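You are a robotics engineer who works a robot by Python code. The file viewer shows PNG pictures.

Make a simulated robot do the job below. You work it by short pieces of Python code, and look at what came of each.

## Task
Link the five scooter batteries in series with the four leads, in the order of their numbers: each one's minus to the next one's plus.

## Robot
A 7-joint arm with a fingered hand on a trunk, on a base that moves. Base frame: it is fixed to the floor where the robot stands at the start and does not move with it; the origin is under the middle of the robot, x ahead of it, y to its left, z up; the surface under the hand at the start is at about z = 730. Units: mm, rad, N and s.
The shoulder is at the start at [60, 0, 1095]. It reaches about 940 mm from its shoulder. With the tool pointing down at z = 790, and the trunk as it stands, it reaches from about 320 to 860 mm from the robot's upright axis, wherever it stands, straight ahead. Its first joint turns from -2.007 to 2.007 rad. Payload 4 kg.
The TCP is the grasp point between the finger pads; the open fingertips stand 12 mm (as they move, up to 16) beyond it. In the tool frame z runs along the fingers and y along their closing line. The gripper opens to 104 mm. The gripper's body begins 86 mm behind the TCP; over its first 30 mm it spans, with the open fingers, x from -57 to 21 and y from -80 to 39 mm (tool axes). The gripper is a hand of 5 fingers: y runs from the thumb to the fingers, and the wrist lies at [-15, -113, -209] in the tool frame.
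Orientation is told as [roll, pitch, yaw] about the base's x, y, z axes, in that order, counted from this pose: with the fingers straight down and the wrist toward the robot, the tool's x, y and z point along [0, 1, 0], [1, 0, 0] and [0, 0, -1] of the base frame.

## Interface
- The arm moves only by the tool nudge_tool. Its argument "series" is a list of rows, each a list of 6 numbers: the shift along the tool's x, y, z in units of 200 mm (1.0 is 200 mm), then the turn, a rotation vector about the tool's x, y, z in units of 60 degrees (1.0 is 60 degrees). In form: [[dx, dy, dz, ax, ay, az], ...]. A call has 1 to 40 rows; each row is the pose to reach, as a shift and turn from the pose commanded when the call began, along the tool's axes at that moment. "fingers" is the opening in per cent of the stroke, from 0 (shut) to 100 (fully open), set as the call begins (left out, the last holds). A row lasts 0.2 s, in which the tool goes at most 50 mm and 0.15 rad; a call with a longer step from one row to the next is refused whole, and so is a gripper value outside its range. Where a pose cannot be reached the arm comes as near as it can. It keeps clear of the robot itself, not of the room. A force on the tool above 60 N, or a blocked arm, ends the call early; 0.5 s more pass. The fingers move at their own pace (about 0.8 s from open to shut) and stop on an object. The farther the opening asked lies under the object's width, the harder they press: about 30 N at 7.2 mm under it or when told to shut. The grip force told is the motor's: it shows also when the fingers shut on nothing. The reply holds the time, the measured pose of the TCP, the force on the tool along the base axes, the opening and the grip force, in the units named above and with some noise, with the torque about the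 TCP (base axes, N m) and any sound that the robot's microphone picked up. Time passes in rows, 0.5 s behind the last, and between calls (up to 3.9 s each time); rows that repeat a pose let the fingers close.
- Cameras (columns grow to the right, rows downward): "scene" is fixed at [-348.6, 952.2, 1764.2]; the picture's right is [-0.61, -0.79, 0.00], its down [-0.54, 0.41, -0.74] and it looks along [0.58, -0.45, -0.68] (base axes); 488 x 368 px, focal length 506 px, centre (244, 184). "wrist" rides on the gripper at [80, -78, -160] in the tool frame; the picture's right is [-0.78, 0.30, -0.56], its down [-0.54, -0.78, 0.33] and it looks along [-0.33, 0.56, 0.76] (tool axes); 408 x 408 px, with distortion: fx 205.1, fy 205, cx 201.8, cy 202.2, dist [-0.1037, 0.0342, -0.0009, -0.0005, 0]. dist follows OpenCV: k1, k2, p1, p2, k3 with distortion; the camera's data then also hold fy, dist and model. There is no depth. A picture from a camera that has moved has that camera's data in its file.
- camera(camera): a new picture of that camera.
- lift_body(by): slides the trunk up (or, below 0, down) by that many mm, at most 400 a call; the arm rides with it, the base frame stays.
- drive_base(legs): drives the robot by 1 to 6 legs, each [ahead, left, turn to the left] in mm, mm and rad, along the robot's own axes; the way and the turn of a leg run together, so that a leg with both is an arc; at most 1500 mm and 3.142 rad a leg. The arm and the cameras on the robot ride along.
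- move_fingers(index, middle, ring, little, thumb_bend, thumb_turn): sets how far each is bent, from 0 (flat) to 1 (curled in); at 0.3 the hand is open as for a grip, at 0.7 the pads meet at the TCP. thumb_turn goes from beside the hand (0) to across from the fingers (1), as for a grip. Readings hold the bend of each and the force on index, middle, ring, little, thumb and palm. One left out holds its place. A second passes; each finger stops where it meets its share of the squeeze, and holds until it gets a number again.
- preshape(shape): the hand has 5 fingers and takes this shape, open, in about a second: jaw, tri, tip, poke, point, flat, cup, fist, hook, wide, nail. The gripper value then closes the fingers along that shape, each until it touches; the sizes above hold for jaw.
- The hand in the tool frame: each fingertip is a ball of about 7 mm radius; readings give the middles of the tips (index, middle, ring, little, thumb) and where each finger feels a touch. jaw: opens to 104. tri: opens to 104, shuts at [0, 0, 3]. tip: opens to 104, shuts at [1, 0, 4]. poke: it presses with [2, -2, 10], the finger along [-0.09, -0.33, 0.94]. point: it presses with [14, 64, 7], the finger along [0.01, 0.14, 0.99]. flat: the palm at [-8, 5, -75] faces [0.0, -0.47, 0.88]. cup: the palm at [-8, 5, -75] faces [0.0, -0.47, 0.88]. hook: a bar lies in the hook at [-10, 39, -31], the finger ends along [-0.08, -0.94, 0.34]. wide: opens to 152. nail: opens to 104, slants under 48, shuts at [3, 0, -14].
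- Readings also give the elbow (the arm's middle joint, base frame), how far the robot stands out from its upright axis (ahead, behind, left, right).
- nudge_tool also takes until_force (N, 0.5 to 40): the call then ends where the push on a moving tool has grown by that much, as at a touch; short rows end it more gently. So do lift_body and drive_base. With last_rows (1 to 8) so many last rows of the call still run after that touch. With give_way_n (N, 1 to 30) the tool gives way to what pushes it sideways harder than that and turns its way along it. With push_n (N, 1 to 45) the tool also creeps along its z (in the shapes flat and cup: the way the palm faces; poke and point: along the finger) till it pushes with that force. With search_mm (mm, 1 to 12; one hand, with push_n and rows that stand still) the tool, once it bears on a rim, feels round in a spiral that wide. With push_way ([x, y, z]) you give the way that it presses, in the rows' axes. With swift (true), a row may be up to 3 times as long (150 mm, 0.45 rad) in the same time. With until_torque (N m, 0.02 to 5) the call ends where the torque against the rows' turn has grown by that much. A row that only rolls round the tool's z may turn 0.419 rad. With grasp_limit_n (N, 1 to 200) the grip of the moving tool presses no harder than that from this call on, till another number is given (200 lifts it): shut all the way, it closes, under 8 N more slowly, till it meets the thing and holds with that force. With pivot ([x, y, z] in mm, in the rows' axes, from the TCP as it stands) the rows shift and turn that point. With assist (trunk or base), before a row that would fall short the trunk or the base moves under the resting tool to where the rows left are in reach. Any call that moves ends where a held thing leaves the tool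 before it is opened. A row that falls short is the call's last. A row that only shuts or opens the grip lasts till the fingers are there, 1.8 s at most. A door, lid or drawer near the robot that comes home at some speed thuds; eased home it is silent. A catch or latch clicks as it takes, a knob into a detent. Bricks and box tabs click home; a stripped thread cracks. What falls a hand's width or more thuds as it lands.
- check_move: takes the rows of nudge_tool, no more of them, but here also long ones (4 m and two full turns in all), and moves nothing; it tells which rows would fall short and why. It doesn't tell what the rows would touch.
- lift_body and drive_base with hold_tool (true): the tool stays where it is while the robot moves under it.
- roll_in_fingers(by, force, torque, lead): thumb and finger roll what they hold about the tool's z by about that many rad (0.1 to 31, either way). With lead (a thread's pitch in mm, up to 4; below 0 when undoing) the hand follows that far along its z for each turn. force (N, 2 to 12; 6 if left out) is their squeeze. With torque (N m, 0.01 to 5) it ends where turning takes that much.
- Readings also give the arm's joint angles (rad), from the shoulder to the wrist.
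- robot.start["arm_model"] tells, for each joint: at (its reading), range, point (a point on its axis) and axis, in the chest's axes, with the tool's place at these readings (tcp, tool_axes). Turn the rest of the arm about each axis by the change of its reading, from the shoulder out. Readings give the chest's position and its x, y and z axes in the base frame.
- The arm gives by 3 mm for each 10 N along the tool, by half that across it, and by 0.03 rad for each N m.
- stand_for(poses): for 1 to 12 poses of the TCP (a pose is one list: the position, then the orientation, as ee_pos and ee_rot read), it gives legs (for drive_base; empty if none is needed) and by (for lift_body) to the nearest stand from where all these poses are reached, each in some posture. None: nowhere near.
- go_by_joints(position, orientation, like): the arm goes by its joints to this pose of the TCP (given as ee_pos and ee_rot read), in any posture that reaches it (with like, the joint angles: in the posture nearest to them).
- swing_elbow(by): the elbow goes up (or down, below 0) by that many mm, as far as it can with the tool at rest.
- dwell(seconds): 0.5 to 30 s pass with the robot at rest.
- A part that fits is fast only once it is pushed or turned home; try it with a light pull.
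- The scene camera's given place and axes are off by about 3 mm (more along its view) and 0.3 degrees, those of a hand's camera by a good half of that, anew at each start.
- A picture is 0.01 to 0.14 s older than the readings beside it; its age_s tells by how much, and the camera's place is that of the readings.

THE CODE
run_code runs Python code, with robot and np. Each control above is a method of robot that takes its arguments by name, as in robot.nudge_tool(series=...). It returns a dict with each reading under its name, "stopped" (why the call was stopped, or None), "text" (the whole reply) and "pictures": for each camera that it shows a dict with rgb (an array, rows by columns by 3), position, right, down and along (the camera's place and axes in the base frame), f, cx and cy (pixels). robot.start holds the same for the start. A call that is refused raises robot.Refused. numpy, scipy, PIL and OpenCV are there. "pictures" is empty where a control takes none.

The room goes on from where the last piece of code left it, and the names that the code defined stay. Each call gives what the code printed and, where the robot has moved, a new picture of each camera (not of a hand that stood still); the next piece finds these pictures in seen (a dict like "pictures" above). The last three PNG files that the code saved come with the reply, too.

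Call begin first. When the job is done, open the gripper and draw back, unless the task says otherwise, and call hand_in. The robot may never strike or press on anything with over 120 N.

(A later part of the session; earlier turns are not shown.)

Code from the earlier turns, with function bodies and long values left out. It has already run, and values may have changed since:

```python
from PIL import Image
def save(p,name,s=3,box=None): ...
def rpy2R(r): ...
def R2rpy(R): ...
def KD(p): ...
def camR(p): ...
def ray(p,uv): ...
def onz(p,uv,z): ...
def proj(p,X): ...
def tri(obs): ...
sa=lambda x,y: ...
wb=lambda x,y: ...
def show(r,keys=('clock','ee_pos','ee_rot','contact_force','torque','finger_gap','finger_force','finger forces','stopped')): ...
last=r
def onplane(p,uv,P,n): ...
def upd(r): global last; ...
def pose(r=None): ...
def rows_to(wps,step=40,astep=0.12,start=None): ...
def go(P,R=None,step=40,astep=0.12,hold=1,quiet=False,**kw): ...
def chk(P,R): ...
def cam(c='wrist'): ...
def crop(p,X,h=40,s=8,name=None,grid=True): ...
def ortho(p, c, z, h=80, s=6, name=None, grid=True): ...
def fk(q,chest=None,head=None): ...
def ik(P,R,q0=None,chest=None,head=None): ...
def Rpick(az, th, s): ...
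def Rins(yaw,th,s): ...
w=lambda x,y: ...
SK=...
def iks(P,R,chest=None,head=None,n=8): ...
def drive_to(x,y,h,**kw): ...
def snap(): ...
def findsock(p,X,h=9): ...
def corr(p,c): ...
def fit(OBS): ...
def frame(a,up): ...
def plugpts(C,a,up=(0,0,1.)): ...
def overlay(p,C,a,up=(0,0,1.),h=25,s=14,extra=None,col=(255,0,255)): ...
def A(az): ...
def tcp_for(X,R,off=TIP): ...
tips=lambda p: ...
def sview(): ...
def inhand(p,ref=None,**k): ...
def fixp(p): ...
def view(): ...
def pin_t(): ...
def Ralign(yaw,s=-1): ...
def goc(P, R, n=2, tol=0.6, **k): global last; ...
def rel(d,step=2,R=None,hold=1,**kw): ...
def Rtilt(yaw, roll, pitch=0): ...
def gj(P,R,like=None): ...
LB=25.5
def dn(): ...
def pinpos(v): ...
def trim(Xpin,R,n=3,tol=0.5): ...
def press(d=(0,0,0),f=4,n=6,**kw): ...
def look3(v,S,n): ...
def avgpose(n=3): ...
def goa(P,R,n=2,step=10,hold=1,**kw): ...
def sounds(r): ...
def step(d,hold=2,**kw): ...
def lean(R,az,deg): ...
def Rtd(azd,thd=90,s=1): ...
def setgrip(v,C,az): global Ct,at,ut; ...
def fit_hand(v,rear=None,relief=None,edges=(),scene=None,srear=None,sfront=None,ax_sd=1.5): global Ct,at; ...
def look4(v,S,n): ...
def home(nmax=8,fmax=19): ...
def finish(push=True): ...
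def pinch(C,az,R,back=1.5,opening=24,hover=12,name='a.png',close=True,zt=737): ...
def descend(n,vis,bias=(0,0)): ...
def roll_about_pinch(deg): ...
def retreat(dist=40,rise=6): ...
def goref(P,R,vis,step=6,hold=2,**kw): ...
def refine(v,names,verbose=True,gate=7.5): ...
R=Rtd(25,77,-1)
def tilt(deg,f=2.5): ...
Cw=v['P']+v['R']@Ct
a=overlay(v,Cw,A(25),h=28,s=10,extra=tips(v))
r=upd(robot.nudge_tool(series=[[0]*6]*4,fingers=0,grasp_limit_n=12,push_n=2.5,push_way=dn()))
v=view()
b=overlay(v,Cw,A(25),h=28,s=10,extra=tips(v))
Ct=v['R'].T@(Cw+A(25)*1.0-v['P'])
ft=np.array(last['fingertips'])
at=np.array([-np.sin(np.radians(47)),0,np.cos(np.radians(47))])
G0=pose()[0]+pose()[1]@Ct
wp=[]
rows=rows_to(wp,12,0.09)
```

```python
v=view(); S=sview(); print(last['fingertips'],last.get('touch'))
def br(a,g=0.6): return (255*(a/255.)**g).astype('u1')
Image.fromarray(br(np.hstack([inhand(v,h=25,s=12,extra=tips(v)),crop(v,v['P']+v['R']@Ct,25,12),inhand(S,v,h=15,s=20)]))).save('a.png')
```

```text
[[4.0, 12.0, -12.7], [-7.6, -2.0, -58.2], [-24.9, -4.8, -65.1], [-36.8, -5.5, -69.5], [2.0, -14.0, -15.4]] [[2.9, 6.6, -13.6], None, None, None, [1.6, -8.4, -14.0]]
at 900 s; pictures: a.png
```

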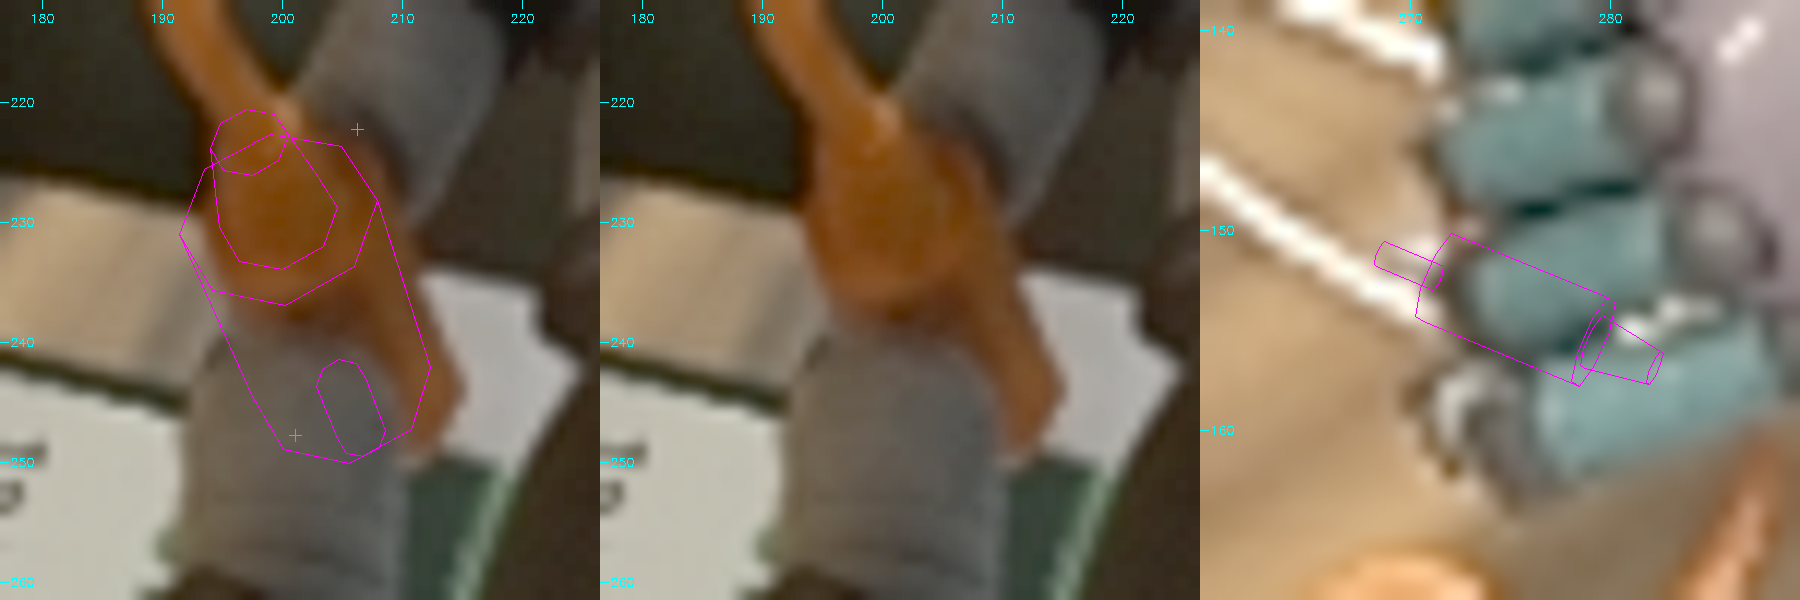

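```python
r=upd(robot.nudge_tool(series=[[0]*6]*5,fingers=0,grasp_limit_n=11));show(r);print(r['fingertips'],r.get('touch'))
v=view(); Image.fromarray(br(np.hstack([inhand(v,h=25,s=12,extra=tips(v)),crop(v,v['P']+v['R']@Ct,25,12)]))).save('a.png')
```

```text
clock:901.5 | ee_pos:[520.7, 184.1, 819.8] | ee_rot:[-0.849, -0.007, 2.011] | contact_force:[-0.1, 0.2, 0.4] | torque:[0.02, 0.01, -0.01] | finger_gap:9.8 | finger_force:5.3 | finger forces:[5.4, 0.0, 0.1, 0.0, 5.4, 0.0] | stopped:None
[[4.3, 10.5, -12.5], [-8.7, -3.4, -56.8], [-24.9, -4.8, -65.1], [-37.5, -5.9, -70.2], [2.0, -14.0, -15.4]] [[3.7, 7.1, -14.4], None, None, None, [2.0, -8.0, -15.2]]
at 902 s; pictures: scene, wrist, a.png
```

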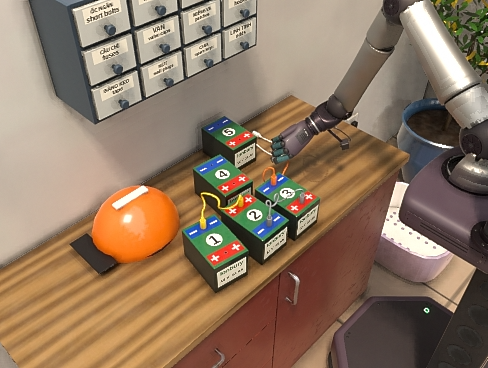

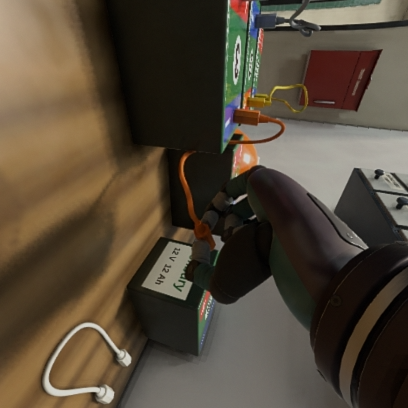

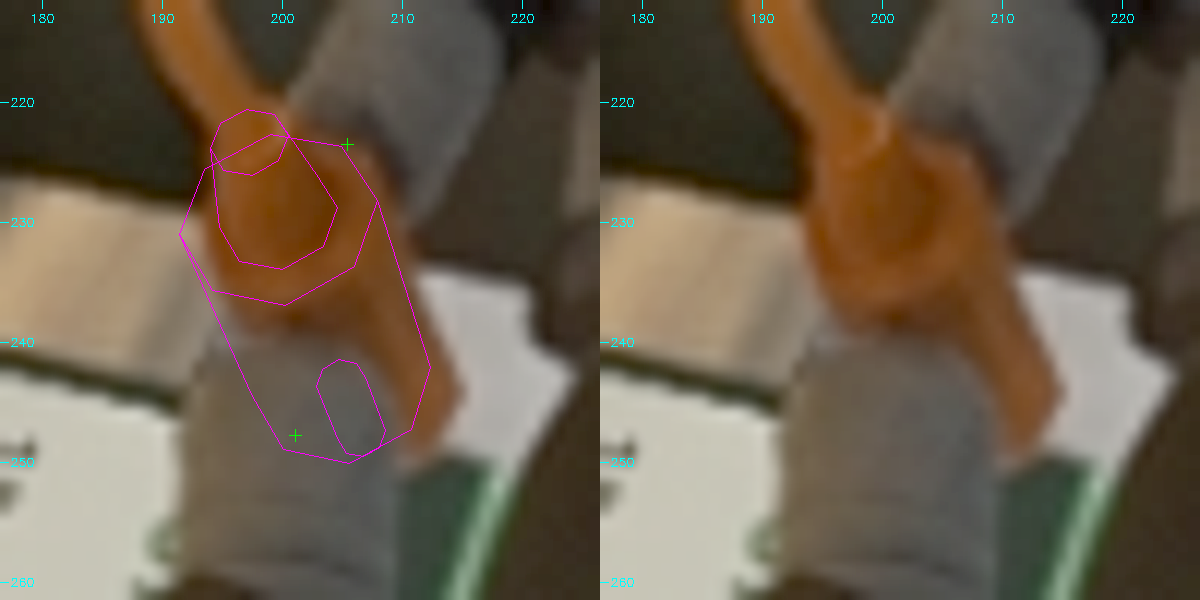

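```python
R=Rtd(8,42,-1)
goa(tcp_for([512,166,760],R,Ct),R,step=10,until_force=4)
goa(tcp_for([512,166,743],R,Ct),R,step=5,until_force=3)
rel([0,0,-10],1.5,until_force=2)
v=view(); Cw=v['P']+v['R']@Ct; print(Cw,tips(v)); a=overlay(v,Cw,A(8),h=25,s=12,extra=tips(v))
r=upd(robot.nudge_tool(series=[[0]*6]*3,fingers=13));show(r)
v=view(); b=overlay(v,Cw,A(8),h=25,s=12,extra=tips(v))
Image.fromarray(br(np.hstack([a,b]))).save('a.png')
```

```text
clock:905.7 | ee_pos:[521.6, 168.8, 754.4] | ee_rot:[-0.839, -0.003, 1.709] | contact_force:[0.0, -0.3, 0.6] | torque:[-0.02, -0.01, -0.02] | finger_gap:9.9 | finger_force:5.0 | finger forces:[4.9, 0.0, 0.1, 0.1, 4.8, 0.0] | stopped:None
clock:908.0 | ee_pos:[520.7, 169.6, 736.8] | ee_rot:[-0.84, -0.001, 1.707] | contact_force:[-0.1, 0.9, 0.3] | torque:[-0.01, -0.01, -0.02] | finger_gap:10.0 | finger_force:4.7 | finger forces:[5.1, 0.0, 0.0, 0.1, 5.0, 0.1] | stopped:None
clock:910.0 | ee_pos:[520.4, 170.4, 731.0] | ee_rot:[-0.839, -0.003, 1.709] | contact_force:[-0.4, 0.6, 0.1] | torque:[0.01, 0.04, -0.01] | finger_gap:10.0 | finger_force:6.7 | finger forces:[5.7, 0.0, 0.1, 0.0, 5.5, 0.0] | stopped:stopped in row 7: the force on the tool changed by as much as was asked; the commanded pose now lies on the row's line, as far along as the tool got
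[511.66 167.49 738.4 ] [[506.81 181.   739.57]
 [508.9  154.94 741.05]]
clock:910.7 | ee_pos:[520.5, 170.2, 730.8] | ee_rot:[-0.839, -0.003, 1.709] | contact_force:[-0.3, 1.1, -0.5] | torque:[0.01, -0.02, -0.01] | finger_gap:13.5 | finger_force:0.0 | finger forces:[0.1, 0.0, 0.0, 0.0, 0.1, 0.0] | stopped:None
at 911 s; pictures: scene, wrist, a.png
```

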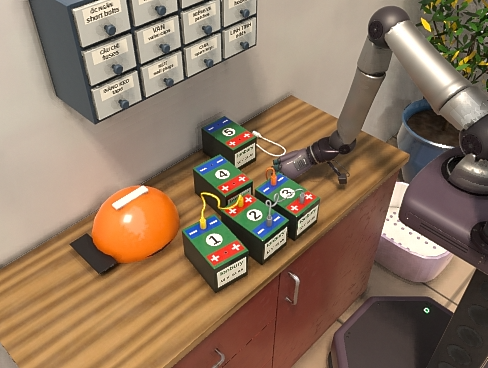

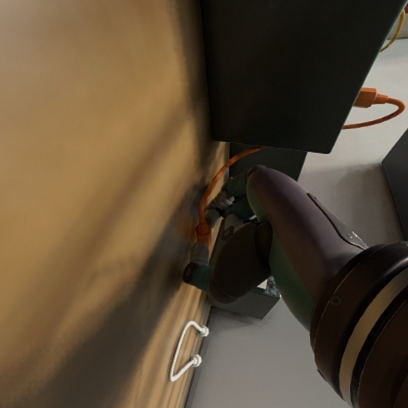

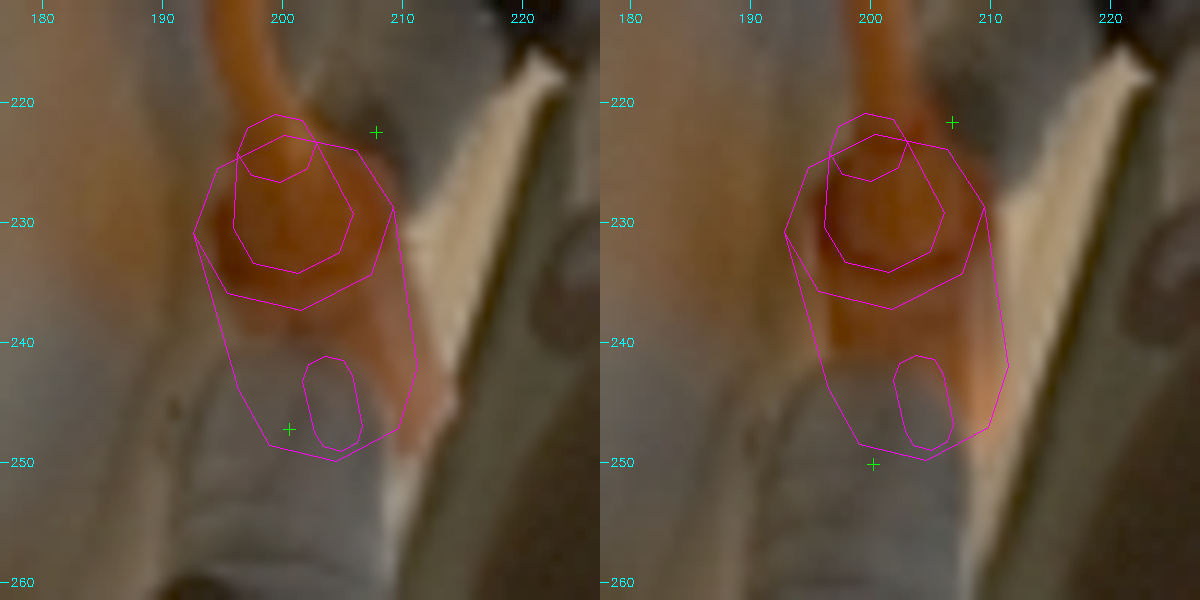

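```python
r=upd(robot.nudge_tool(series=[[0]*6]*8,fingers=0,grasp_limit_n=5,push_n=3,push_way=dn()));show(r);print(r['fingertips'])
v=view(); a=overlay(v,Cw,A(8),h=25,s=12,extra=tips(v)); print(tips(v))
setgrip(v,np.array([Cw[0],Cw[1],737.3]),8)
rel([0,0,16],4,grasp_limit_n=12)
rel([4,6,50],12)
v=view(); print(last['fingertips'],last.get('touch'))
Image.fromarray(br(np.hstack([a,inhand(v,h=25,s=12,extra=tips(v)),crop(v,v['P']+v['R']@Ct,25,12)]))).save('a.png')
```

```text
clock:913.0 | ee_pos:[520.7, 170.7, 730.5] | ee_rot:[-0.838, -0.003, 1.707] | contact_force:[0.9, 0.3, 3.1] | torque:[0.0, 0.02, -0.02] | finger_gap:10.9 | finger_force:4.9 | finger forces:[6.2, 0.0, 0.0, 0.1, 5.4, 0.0] | stopped:None
[[4.4, 11.7, -13.8], [-7.3, -3.4, -57.4], [-25.6, -4.9, -63.4], [-36.6, -5.4, -71.1], [2.0, -13.9, -15.0]]
[[506.12 180.01 737.18]
 [510.35 154.74 739.72]]
[  1.79  -1.4  -11.1 ] [-0.67  0.    0.74]
clock:914.2 | ee_pos:[520.5, 169.5, 746.8] | ee_rot:[-0.84, -0.001, 1.707] | contact_force:[0.2, 0.4, -0.1] | torque:[-0.02, 0.0, 0.01] | finger_gap:9.6 | finger_force:5.8 | finger forces:[5.7, 0.1, 0.0, 0.1, 5.8, 0.0] | stopped:None
clock:915.7 | ee_pos:[524.1, 178.7, 795.8] | ee_rot:[-0.84, -0.002, 1.707] | contact_force:[-0.1, -0.4, 1.2] | torque:[0.0, -0.02, 0.0] | finger_gap:10.0 | finger_force:5.2 | finger forces:[5.6, 0.0, 0.0, 0.0, 5.7, 0.0] | stopped:None
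[[3.2, 12.0, -13.4], [-8.0, -2.6, -57.9], [-25.3, -5.2, -65.1], [-36.6, -6.3, -70.5], [3.1, -14.3, -15.2]] [[2.8, 7.3, -12.1], None, None, None, [2.0, -8.1, -11.1]]
at 916 s; pictures: scene, wrist, a.png
```

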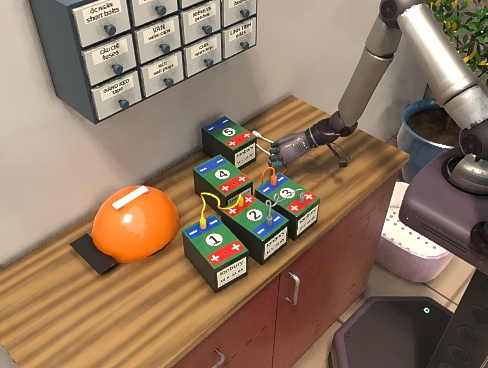

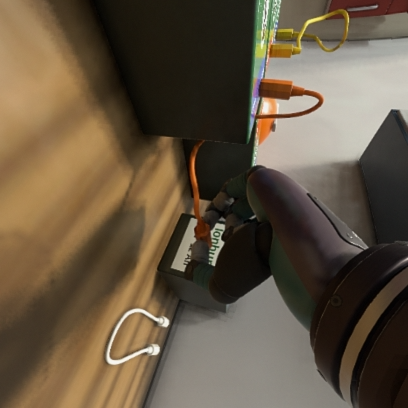

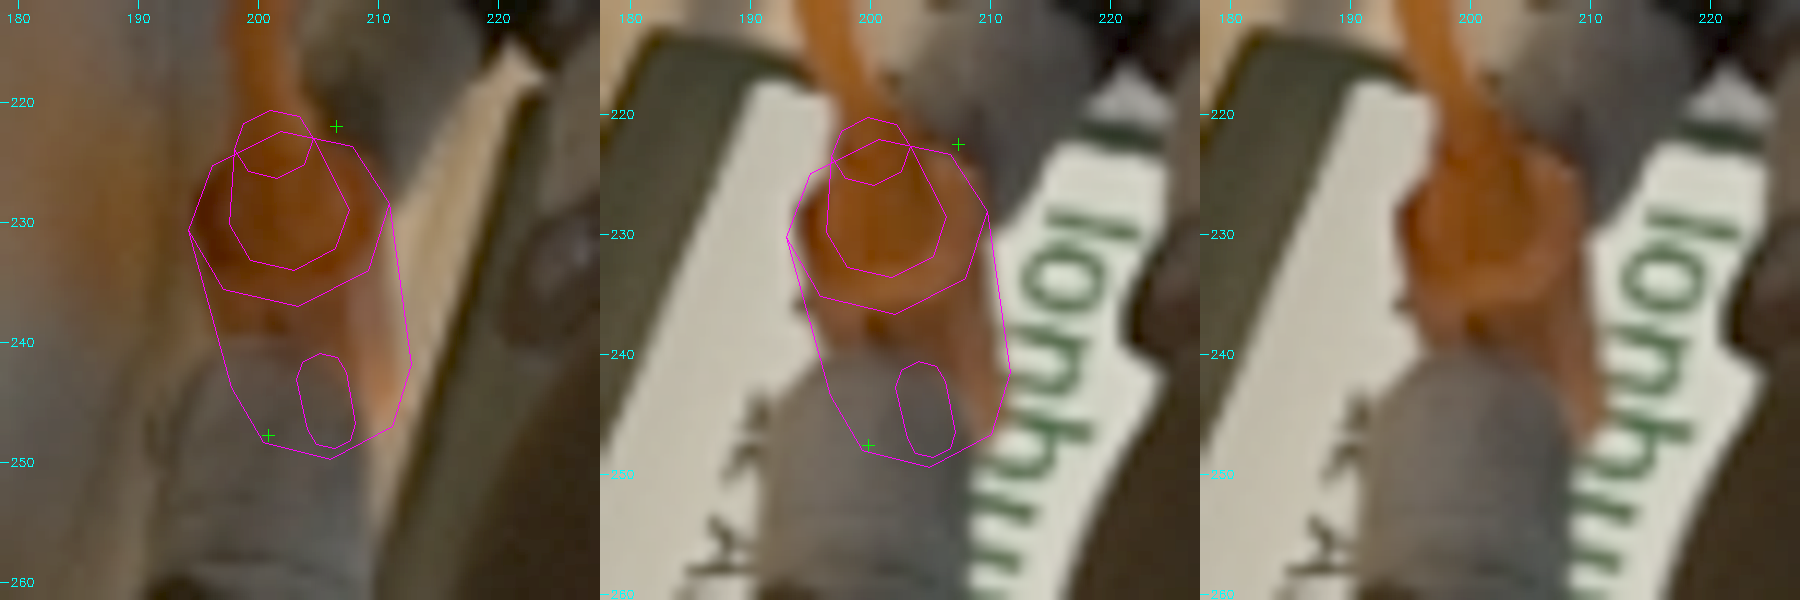

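```python
th=np.radians(42)
rel([0,5,30],12)
G0=pose()[0]+pose()[1]@Ct
wp=[]
for t in np.linspace(0,1,7)[1:]:
    Rw=rpy2R([np.radians(-48+t*(42+48)),0,np.radians(98-73*t)]); G=G0*(1-t)+np.array([510,260,905])*t+[0,0,25*np.sin(np.pi*t)]
    wp.append((tcp_for(G,Rw,Ct),Rw))
rows=rows_to(wp,12,0.08); print(len(rows)); c=robot.check_move(series=rows)['text']; print(c)
if c.startswith('every'):
    r=upd(robot.nudge_tool(series=rows+[rows[-1]],until_force=5)); show(r); print(r['joint angles'],r['elbow'])
v=view(); S=sview()
Image.fromarray(br(np.hstack([inhand(v,h=25,s=12,extra=tips(v)),crop(v,v['P']+v['R']@Ct,25,12),inhand(S,v,h=15,s=20)]),0.8)).save('a.png')
```

```text
clock:917.0 | ee_pos:[524.7, 181.6, 824.3] | ee_rot:[-0.835, 0.005, 1.708] | contact_force:[0.5, -0.1, -0.7] | torque:[0.03, 0.01, -0.01] | finger_gap:10.0 | finger_force:5.2 | finger forces:[5.3, 0.0, 0.1, 0.0, 5.5, 0.1] | stopped:None
30
every row is in reach
fingertips at the last pose, as now bent (base frame): [[522.0, 266.0, 909.0], [526.0, 225.0, 935.0], [530.0, 208.0, 929.0], [535.0, 197.0, 925.0], [499.0, 253.0, 911.0]]
clock:923.5 | ee_pos:[508.6, 266.2, 897.5] | ee_rot:[0.732, -0.004, 0.438] | contact_force:[0.0, -0.7, -0.6] | torque:[0.0, -0.03, 0.04] | finger_gap:9.8 | finger_force:5.7 | finger forces:[4.4, 0.1, 0.1, 0.0, 4.6, 0.0] | stopped:None
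[0.143, 0.885, 0.176, 1.714, -1.597, -0.663, 1.677] [291.6, 20.2, 1340.0]
at 924 s; pictures: scene, wrist, a.png
```

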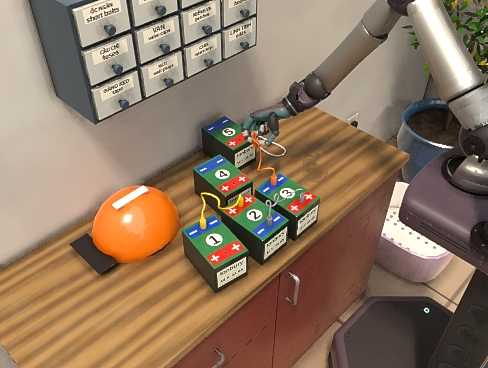

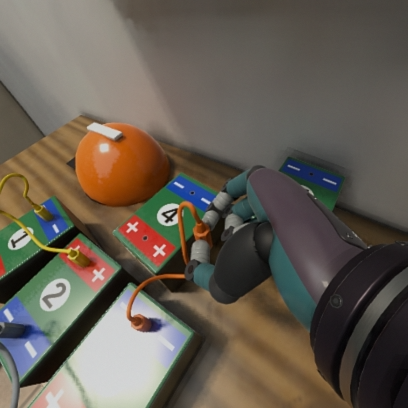

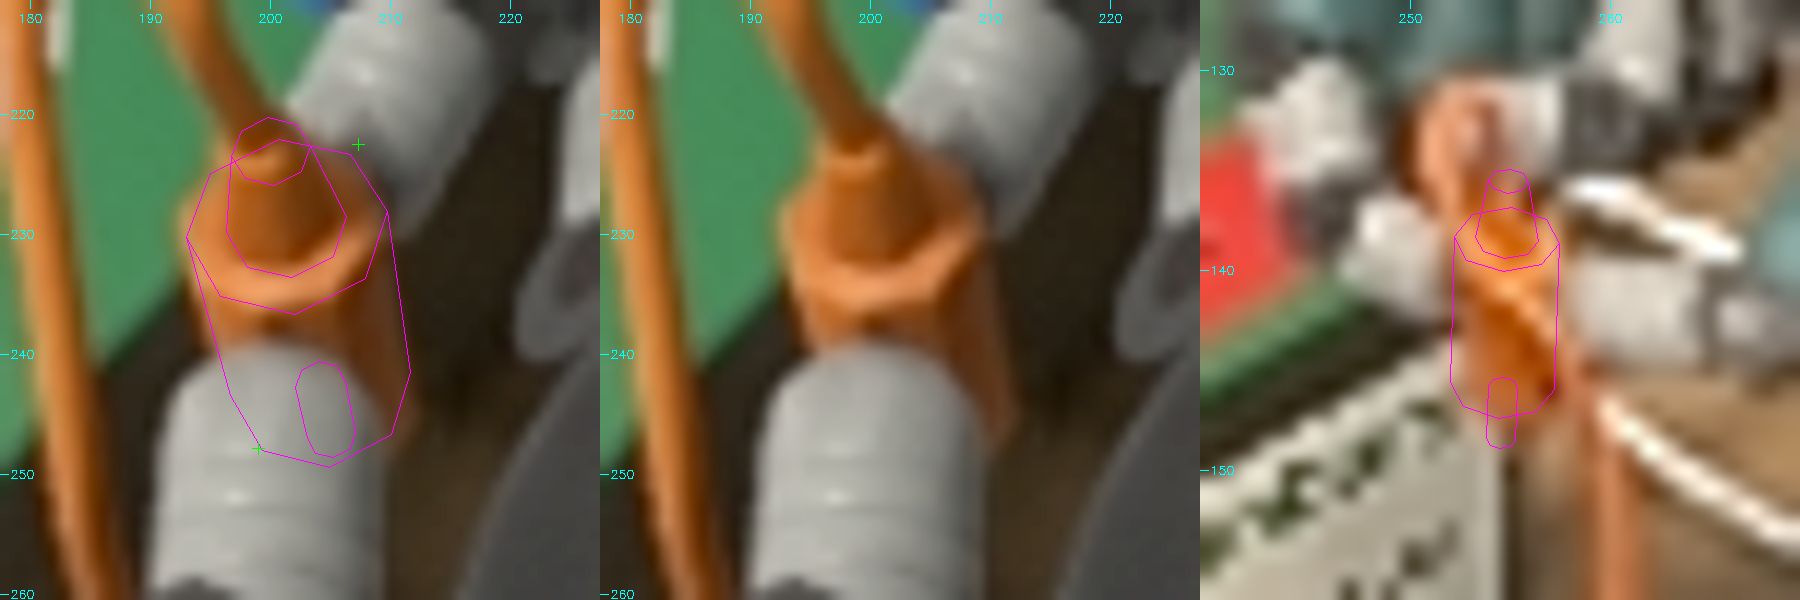

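```python
fit_hand(v,rear=(200.7,229.0),relief=(199.0,222.0),edges=[(212.3,245.0),(193.6,236.0)])
R=Ralign(np.radians(25)); print(R2rpy(R))
goa(tcp_for(SK['4+']+[6,-14,32],R,pin_t()),R,step=12,until_force=3)
v=refine(view(),['4+','4-','5+']); S=sview(); look4(v,S,'4+'); print(pinpos(v)-SK['4+'])
```

```text
fit [-0.35 -0.25  0.28 -0.01 -0.03] res [-0.23 -0.25  0.14 -0.16 -0.29 -0.35  0.11 -0.54  0.24  0.44  1.39] Ct [  2.23  -1.65 -11.17] theta 43.56614879618777 ay -0.005672337231987543 pin [-13.11  -1.78   4.95]
[ 0.76 -0.01  0.44]
clock:928.5 | ee_pos:[487.0, 346.6, 872.5] | ee_rot:[0.76, -0.004, 0.435] | contact_force:[-0.3, 0.3, -0.8] | torque:[0.01, 0.02, 0.0] | finger_gap:9.8 | finger_force:5.3 | finger forces:[4.5, 0.0, 0.0, 0.0, 4.5, 0.0] | stopped:None
refine ['5+'] [-0.37 -0.82 -0.25] res 0.04
[  5.25 -14.27  32.43]
at 929 s; pictures: scene, wrist, a.png
```

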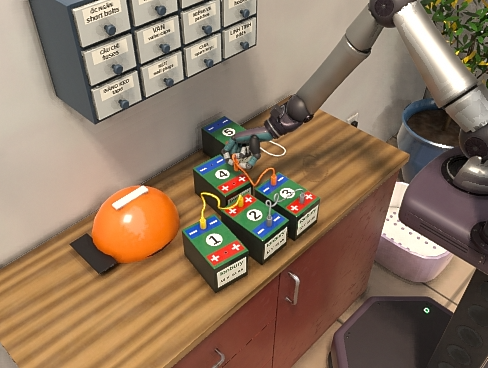

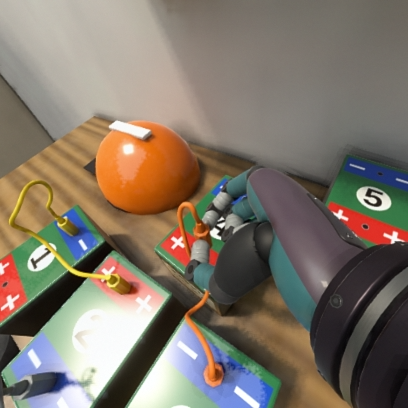

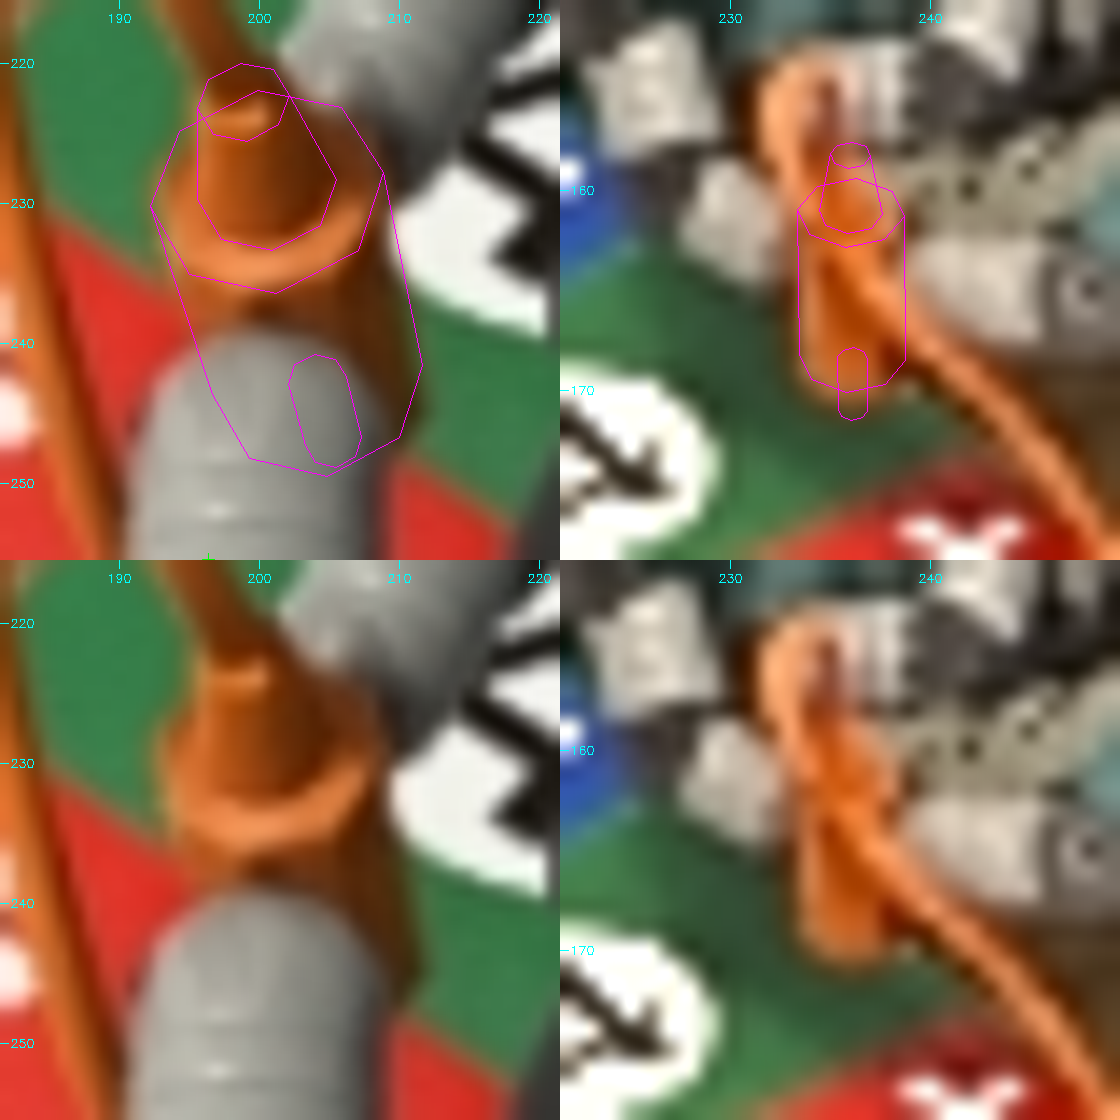

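```python
vis=['5+']
goref(tcp_for(SK['4+']+[0,0,9],R,pin_t()),R,vis,until_force=3)
descend('4+',vis)
```

```text
refine ['5+'] [-0.37 -0.82 -0.25] res 0.04
clock:930.2 | ee_pos:[480.8, 361.1, 849.0] | ee_rot:[0.763, -0.003, 0.437] | contact_force:[0.8, 0.5, 0.1] | torque:[0.01, -0.02, 0.03] | finger_gap:9.8 | finger_force:5.1 | finger forces:[4.5, 0.0, 0.1, 0.1, 4.6, 0.0] | stopped:None
refine ['5+'] [ 0.17 -0.56  0.21] res 0.02
need [-0.52 -0.08 -9.13]
[483.1, 362.0, 842.3] [0.38, 0.22, -0.48] 5.8 9.8 [] None
no sockets
need [-0.11 -1.41 -3.09]
[481.9, 360.2, 843.3] [-0.26, -0.26, 0.36] 5.9 9.8 [] None
refine ['5+'] [-0.89 -0.05 -0.8 ] res 0.05
need [-0.59  1.36 -2.89]
[480.7, 361.4, 843.3] [-0.07, -0.24, -0.35] 5.5 9.8 [] None
clock:934.8 | ee_pos:[481.6, 360.6, 841.3] | ee_rot:[0.761, -0.003, 0.436] | contact_force:[-0.2, 1.1, -1.0] | torque:[-0.01, 0.01, 0.0] | finger_gap:9.4 | finger_force:7.2 | finger forces:[7.2, 0.0, 0.0, 0.0, 6.8, 0.0] | stopped:stopped in row 7: the force on the tool changed by as much as was asked; the commanded pose now lies on the row's line, as far along as the tool got
no sockets
pin at touch [0.39 1.58 1.4 ]
clock:936.6 | ee_pos:[480.9, 361.1, 839.9] | ee_rot:[0.761, -0.003, 0.436] | contact_force:[0.5, -0.8, 3.3] | torque:[-0.01, 0.02, 0.0] | finger_gap:9.4 | finger_force:12.2 | finger forces:[11.2, 0.1, 0.1, 0.0, 10.9, 0.0] | stopped:None
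mean [0.91, 0.29, 2.81] []
no sockets
pin [ 0.09  1.41 -2.26]
at 937 s; pictures: scene, wrist, a.png
```

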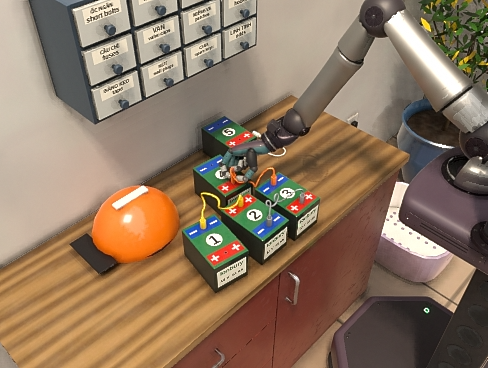

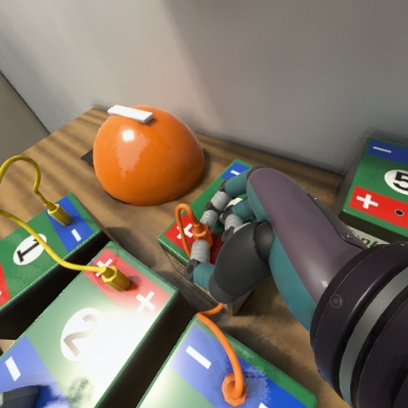

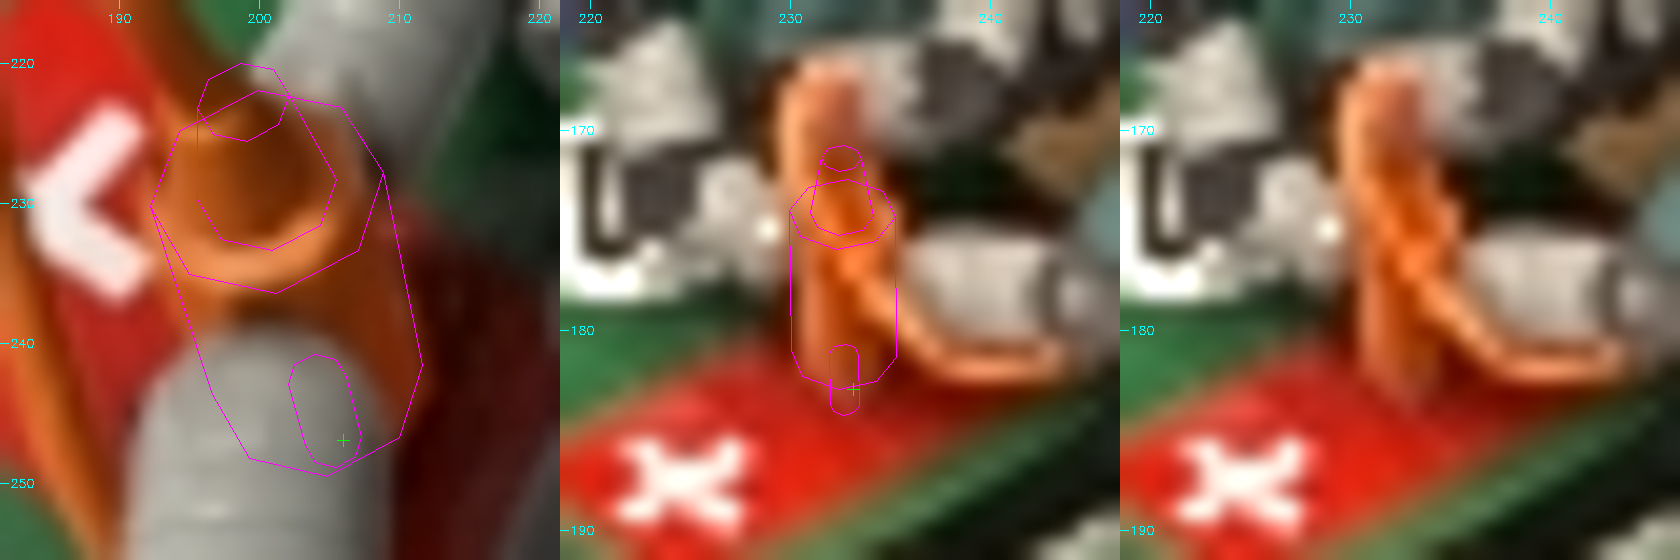

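```python
press(A(-65)*1.5,4.5,8)
v=refine(view(),vis,gate=9); S=sview(); print(pinpos(v)-SK['4+'],tips(v)-SK['4+']); look4(v,S,'4+')
```

```text
clock:938.4 | ee_pos:[480.8, 360.8, 839.7] | ee_rot:[0.763, -0.005, 0.436] | contact_force:[1.0, 0.8, 4.7] | torque:[-0.03, -0.03, -0.01] | finger_gap:9.4 | finger_force:11.5 | finger forces:[11.6, 0.0, 0.0, 0.1, 10.5, 0.0] | stopped:None
mean [1.08, 0.37, 4.45] []
no sockets
[-0.01  1.18 -2.46] [[ 11.26   6.18  22.2 ]
 [-10.14  -5.44  22.87]]
at 938 s; pictures: scene, wrist, a.png
```

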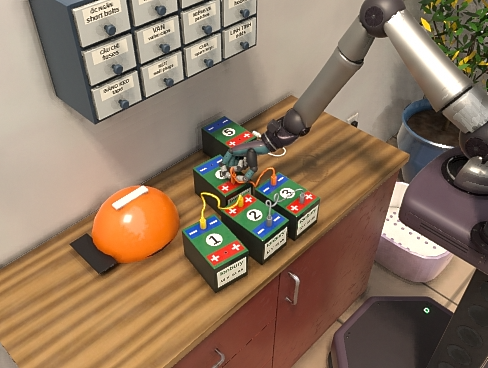

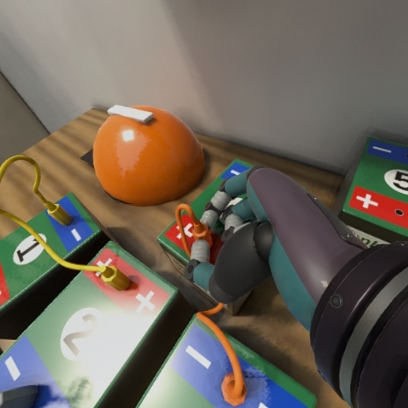

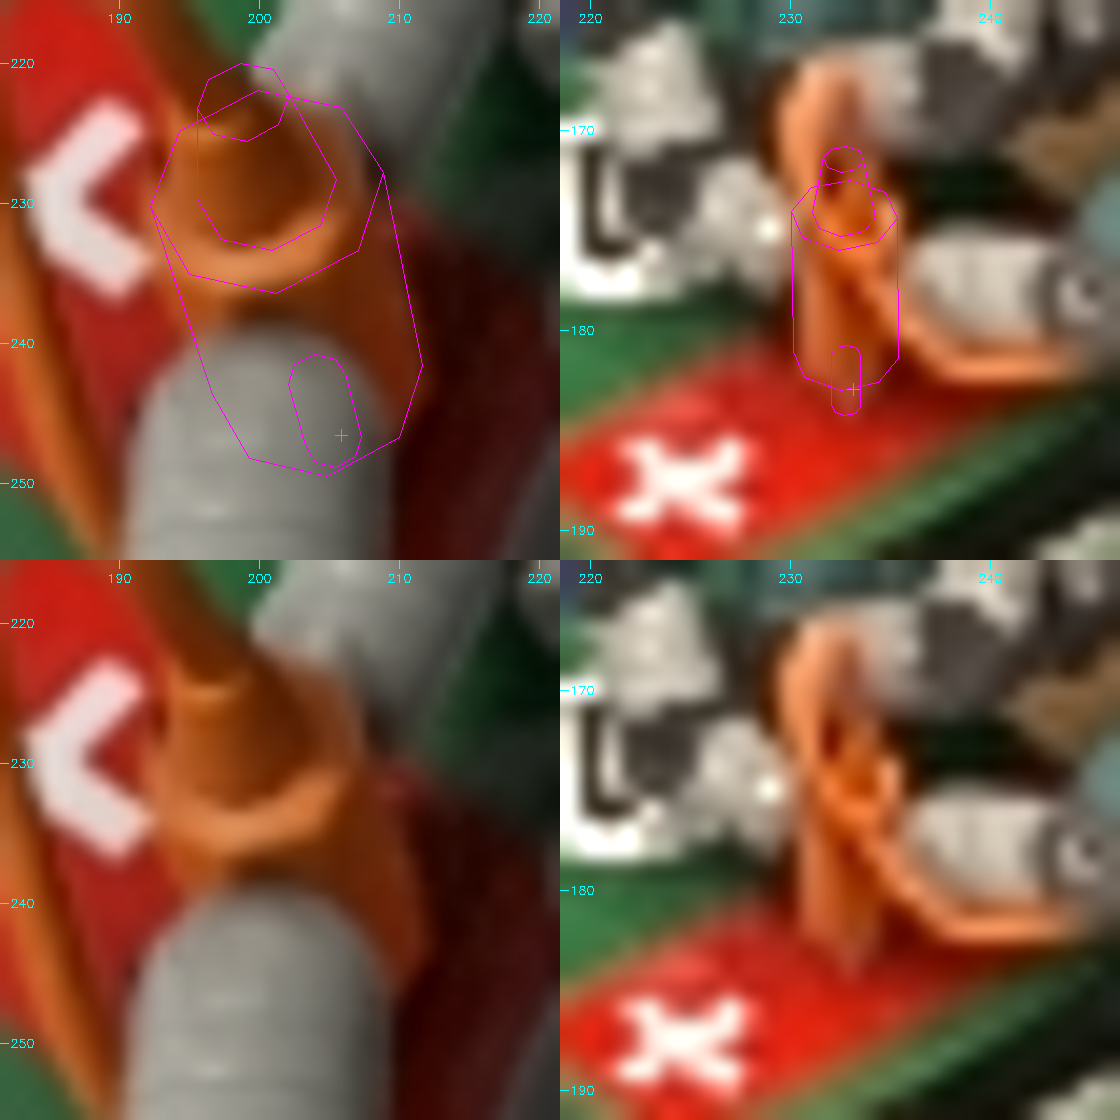

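```python
for d in ([0.9,-0.8,-0.8],[0.5,-0.5,-1.0]):
    r=step(d,hold=3); print('   ',r['finger forces'])
v=view(); S=sview(); print(pinpos(v)-SK['4+'],tips(v)-SK['4+']); look4(v,S,'4+')
```

```text
[481.0, 360.3, 837.0] [0.13, 1.0, 5.4] 11.6 9.3 [] None
    [11.4, 0.1, 0.0, 0.0, 10.9, 0.1]
[482.3, 360.2, 836.4] [-0.19, 0.83, 6.08] 12.0 9.3 [] None
    [11.5, 0.0, 0.2, 0.0, 11.4, 0.1]
[-0.02 -2.11 -2.46] [[ 11.26   2.92  22.2 ]
 [-10.13  -8.71  22.89]]
at 940 s; pictures: scene, wrist, a.png
```

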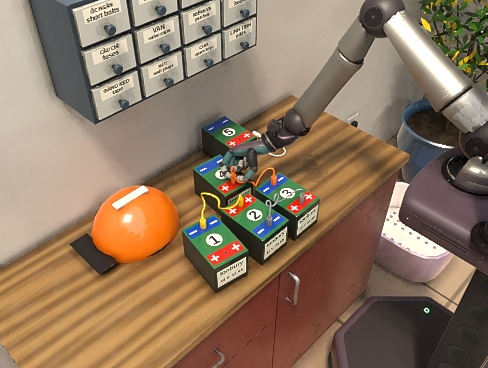

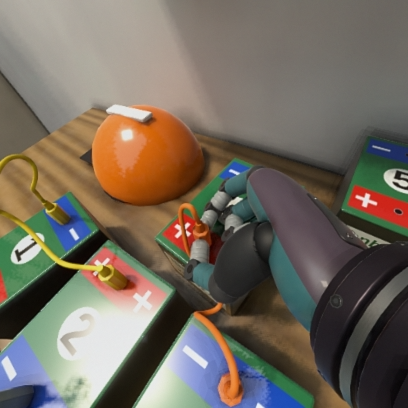

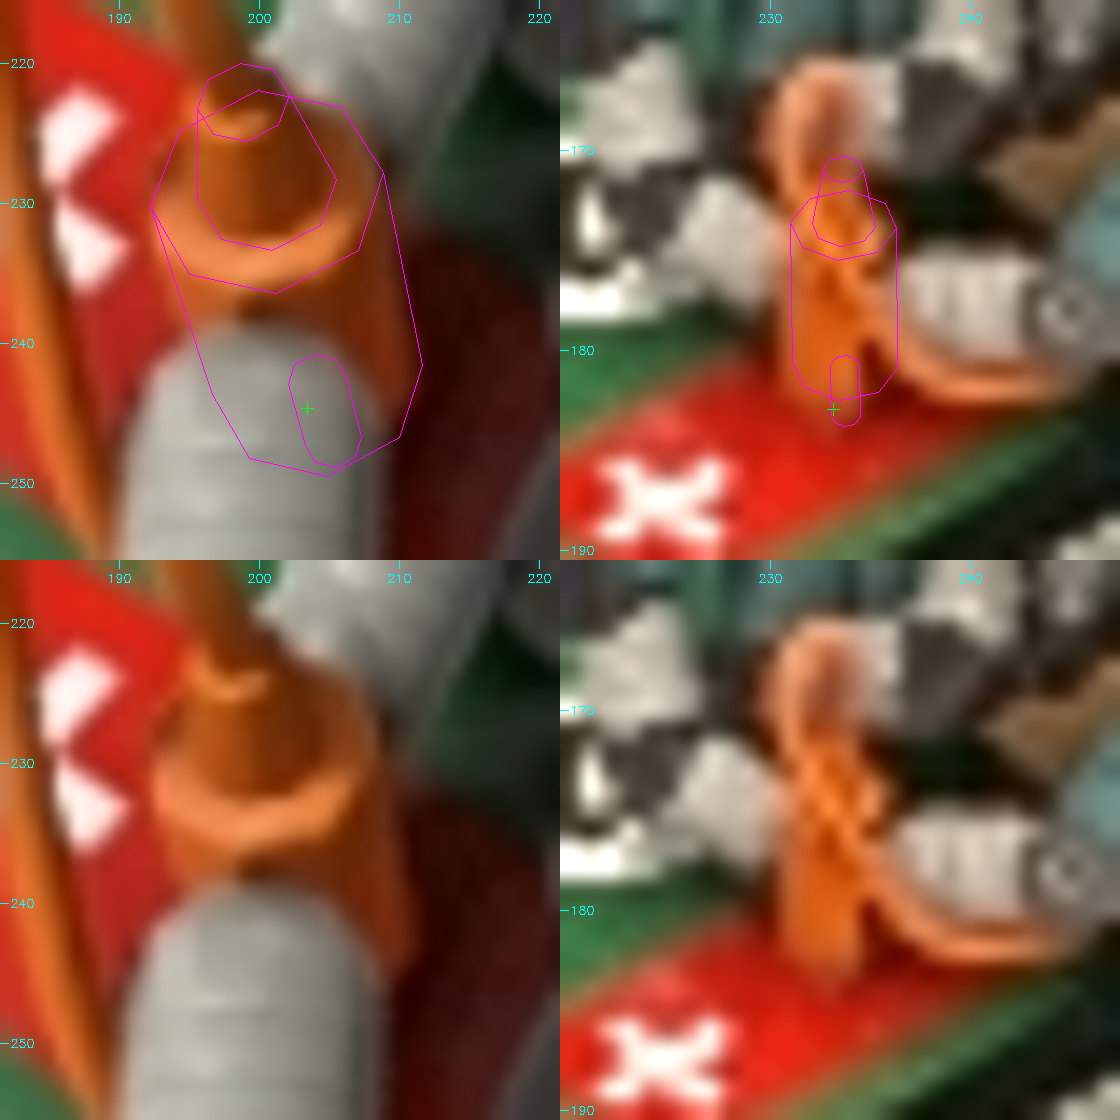

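```python
r=step([0,0.3,-0.5],hold=3,fingers=0,grasp_limit_n=18); print(r['finger forces'])
r=home(4,17)
v=view(); S=sview(); print(pinpos(v)-SK['4+'],tips(v)-SK['4+']); look4(v,S,'4+')
```

```text
[482.8, 360.3, 836.3] [1.33, 1.96, 5.7] 18.1 9.2 [] None
[17.4, 0.0, 0.0, 0.0, 16.2, 0.0]
[482.7, 361.6, 835.3] [0.8, 1.34, 6.41] 18.5 9.2 [] None
    [17.1, 0.0, 0.1, 0.0, 16.3, 0.0]
[483.2, 360.5, 834.4] [0.28, -0.08, 9.14] 18.0 9.3 [] None
    [16.8, 0.0, 0.0, 0.0, 17.5, 0.0]
[483.0, 359.7, 834.2] [0.18, 0.14, 10.89] 17.8 9.3 [] None
    [17.8, 0.0, 0.0, 0.0, 17.6, 0.0]
[482.1, 360.9, 832.4] [1.12, 0.19, 10.18] 17.6 9.6 [] None
    [17.2, 0.0, 0.0, 0.0, 17.0, 0.0]
[ 1.93 -1.44 -5.49] [[13.2   3.26 20.46]
 [-8.9  -7.32 21.72]]
at 944 s; pictures: scene, wrist, a.png
```

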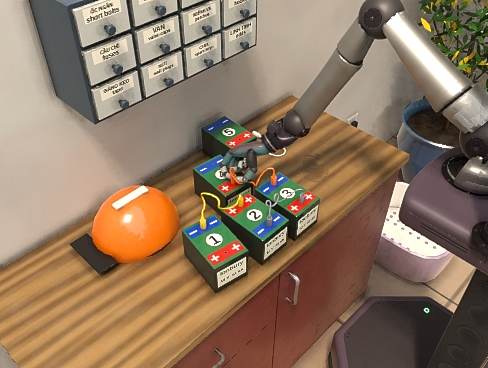

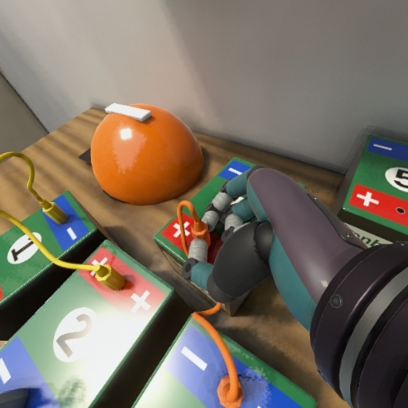

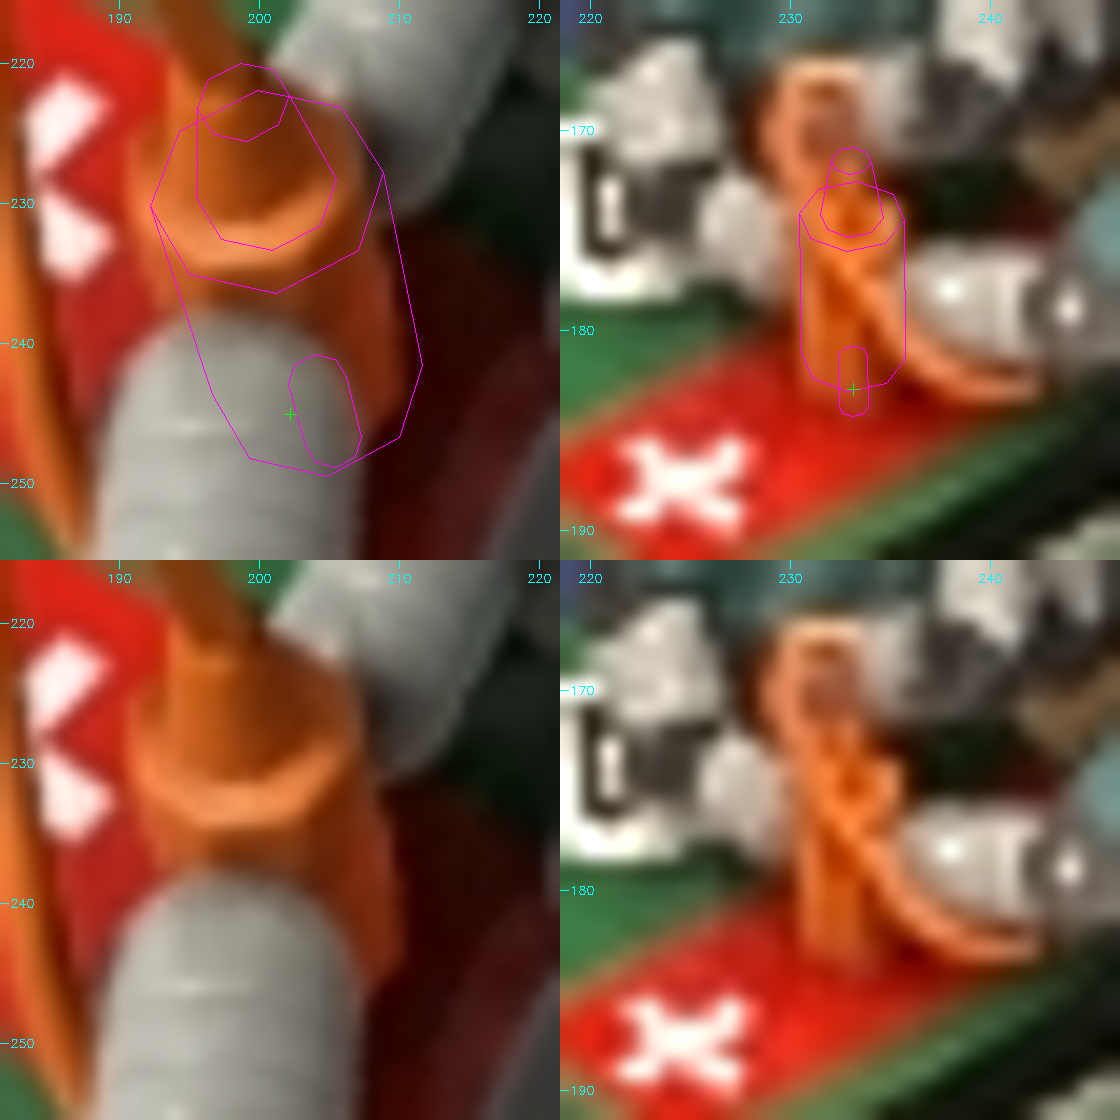

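```python
r=home(6,18)
v=view(); S=sview(); print(pinpos(v)-SK['4+'],tips(v)-SK['4+'])
ims=[np.hstack([overlay(v,SK['4+']+[0,0,LB/2],np.array([0,0,-1.]),up=(1,0,0),h=20,s=12),overlay(S,SK['4+']+[0,0,LB/2],np.array([0,0,-1.]),up=(1,0,0),h=12,s=20)])]
Image.fromarray(np.vstack(ims)).save('a.png')
```

```text
[483.9, 360.2, 833.5] [-1.1, -0.78, 12.63] 18.3 9.6 [] None
    [16.9, 0.0, 0.0, 0.2, 19.0, 0.0]
[483.1, 360.8, 831.2] [-0.15, -0.17, 14.22] 17.9 9.6 [] None
    [16.6, 0.1, 0.0, 4.0, 18.7, 0.0]
[483.2, 360.7, 830.8] [-0.07, -0.24, 15.43] 18.0 9.5 [] None
    [16.4, 0.1, 0.0, 5.6, 18.9, 0.0]
[483.2, 360.0, 830.6] [-1.71, -0.21, 17.61] 18.3 9.3 [] None
    [16.2, 0.1, 0.0, 7.3, 19.5, 0.1]
[483.3, 359.9, 830.2] [-1.37, -0.62, 18.95] 17.3 9.3 [] None
    [16.2, 0.1, 0.0, 9.1, 19.5, 0.0]
[ 4.2   0.02 -8.85] [[14.77  4.55 17.13]
 [-7.53 -4.71 18.43]]
at 947 s; pictures: scene, wrist, a.png
```

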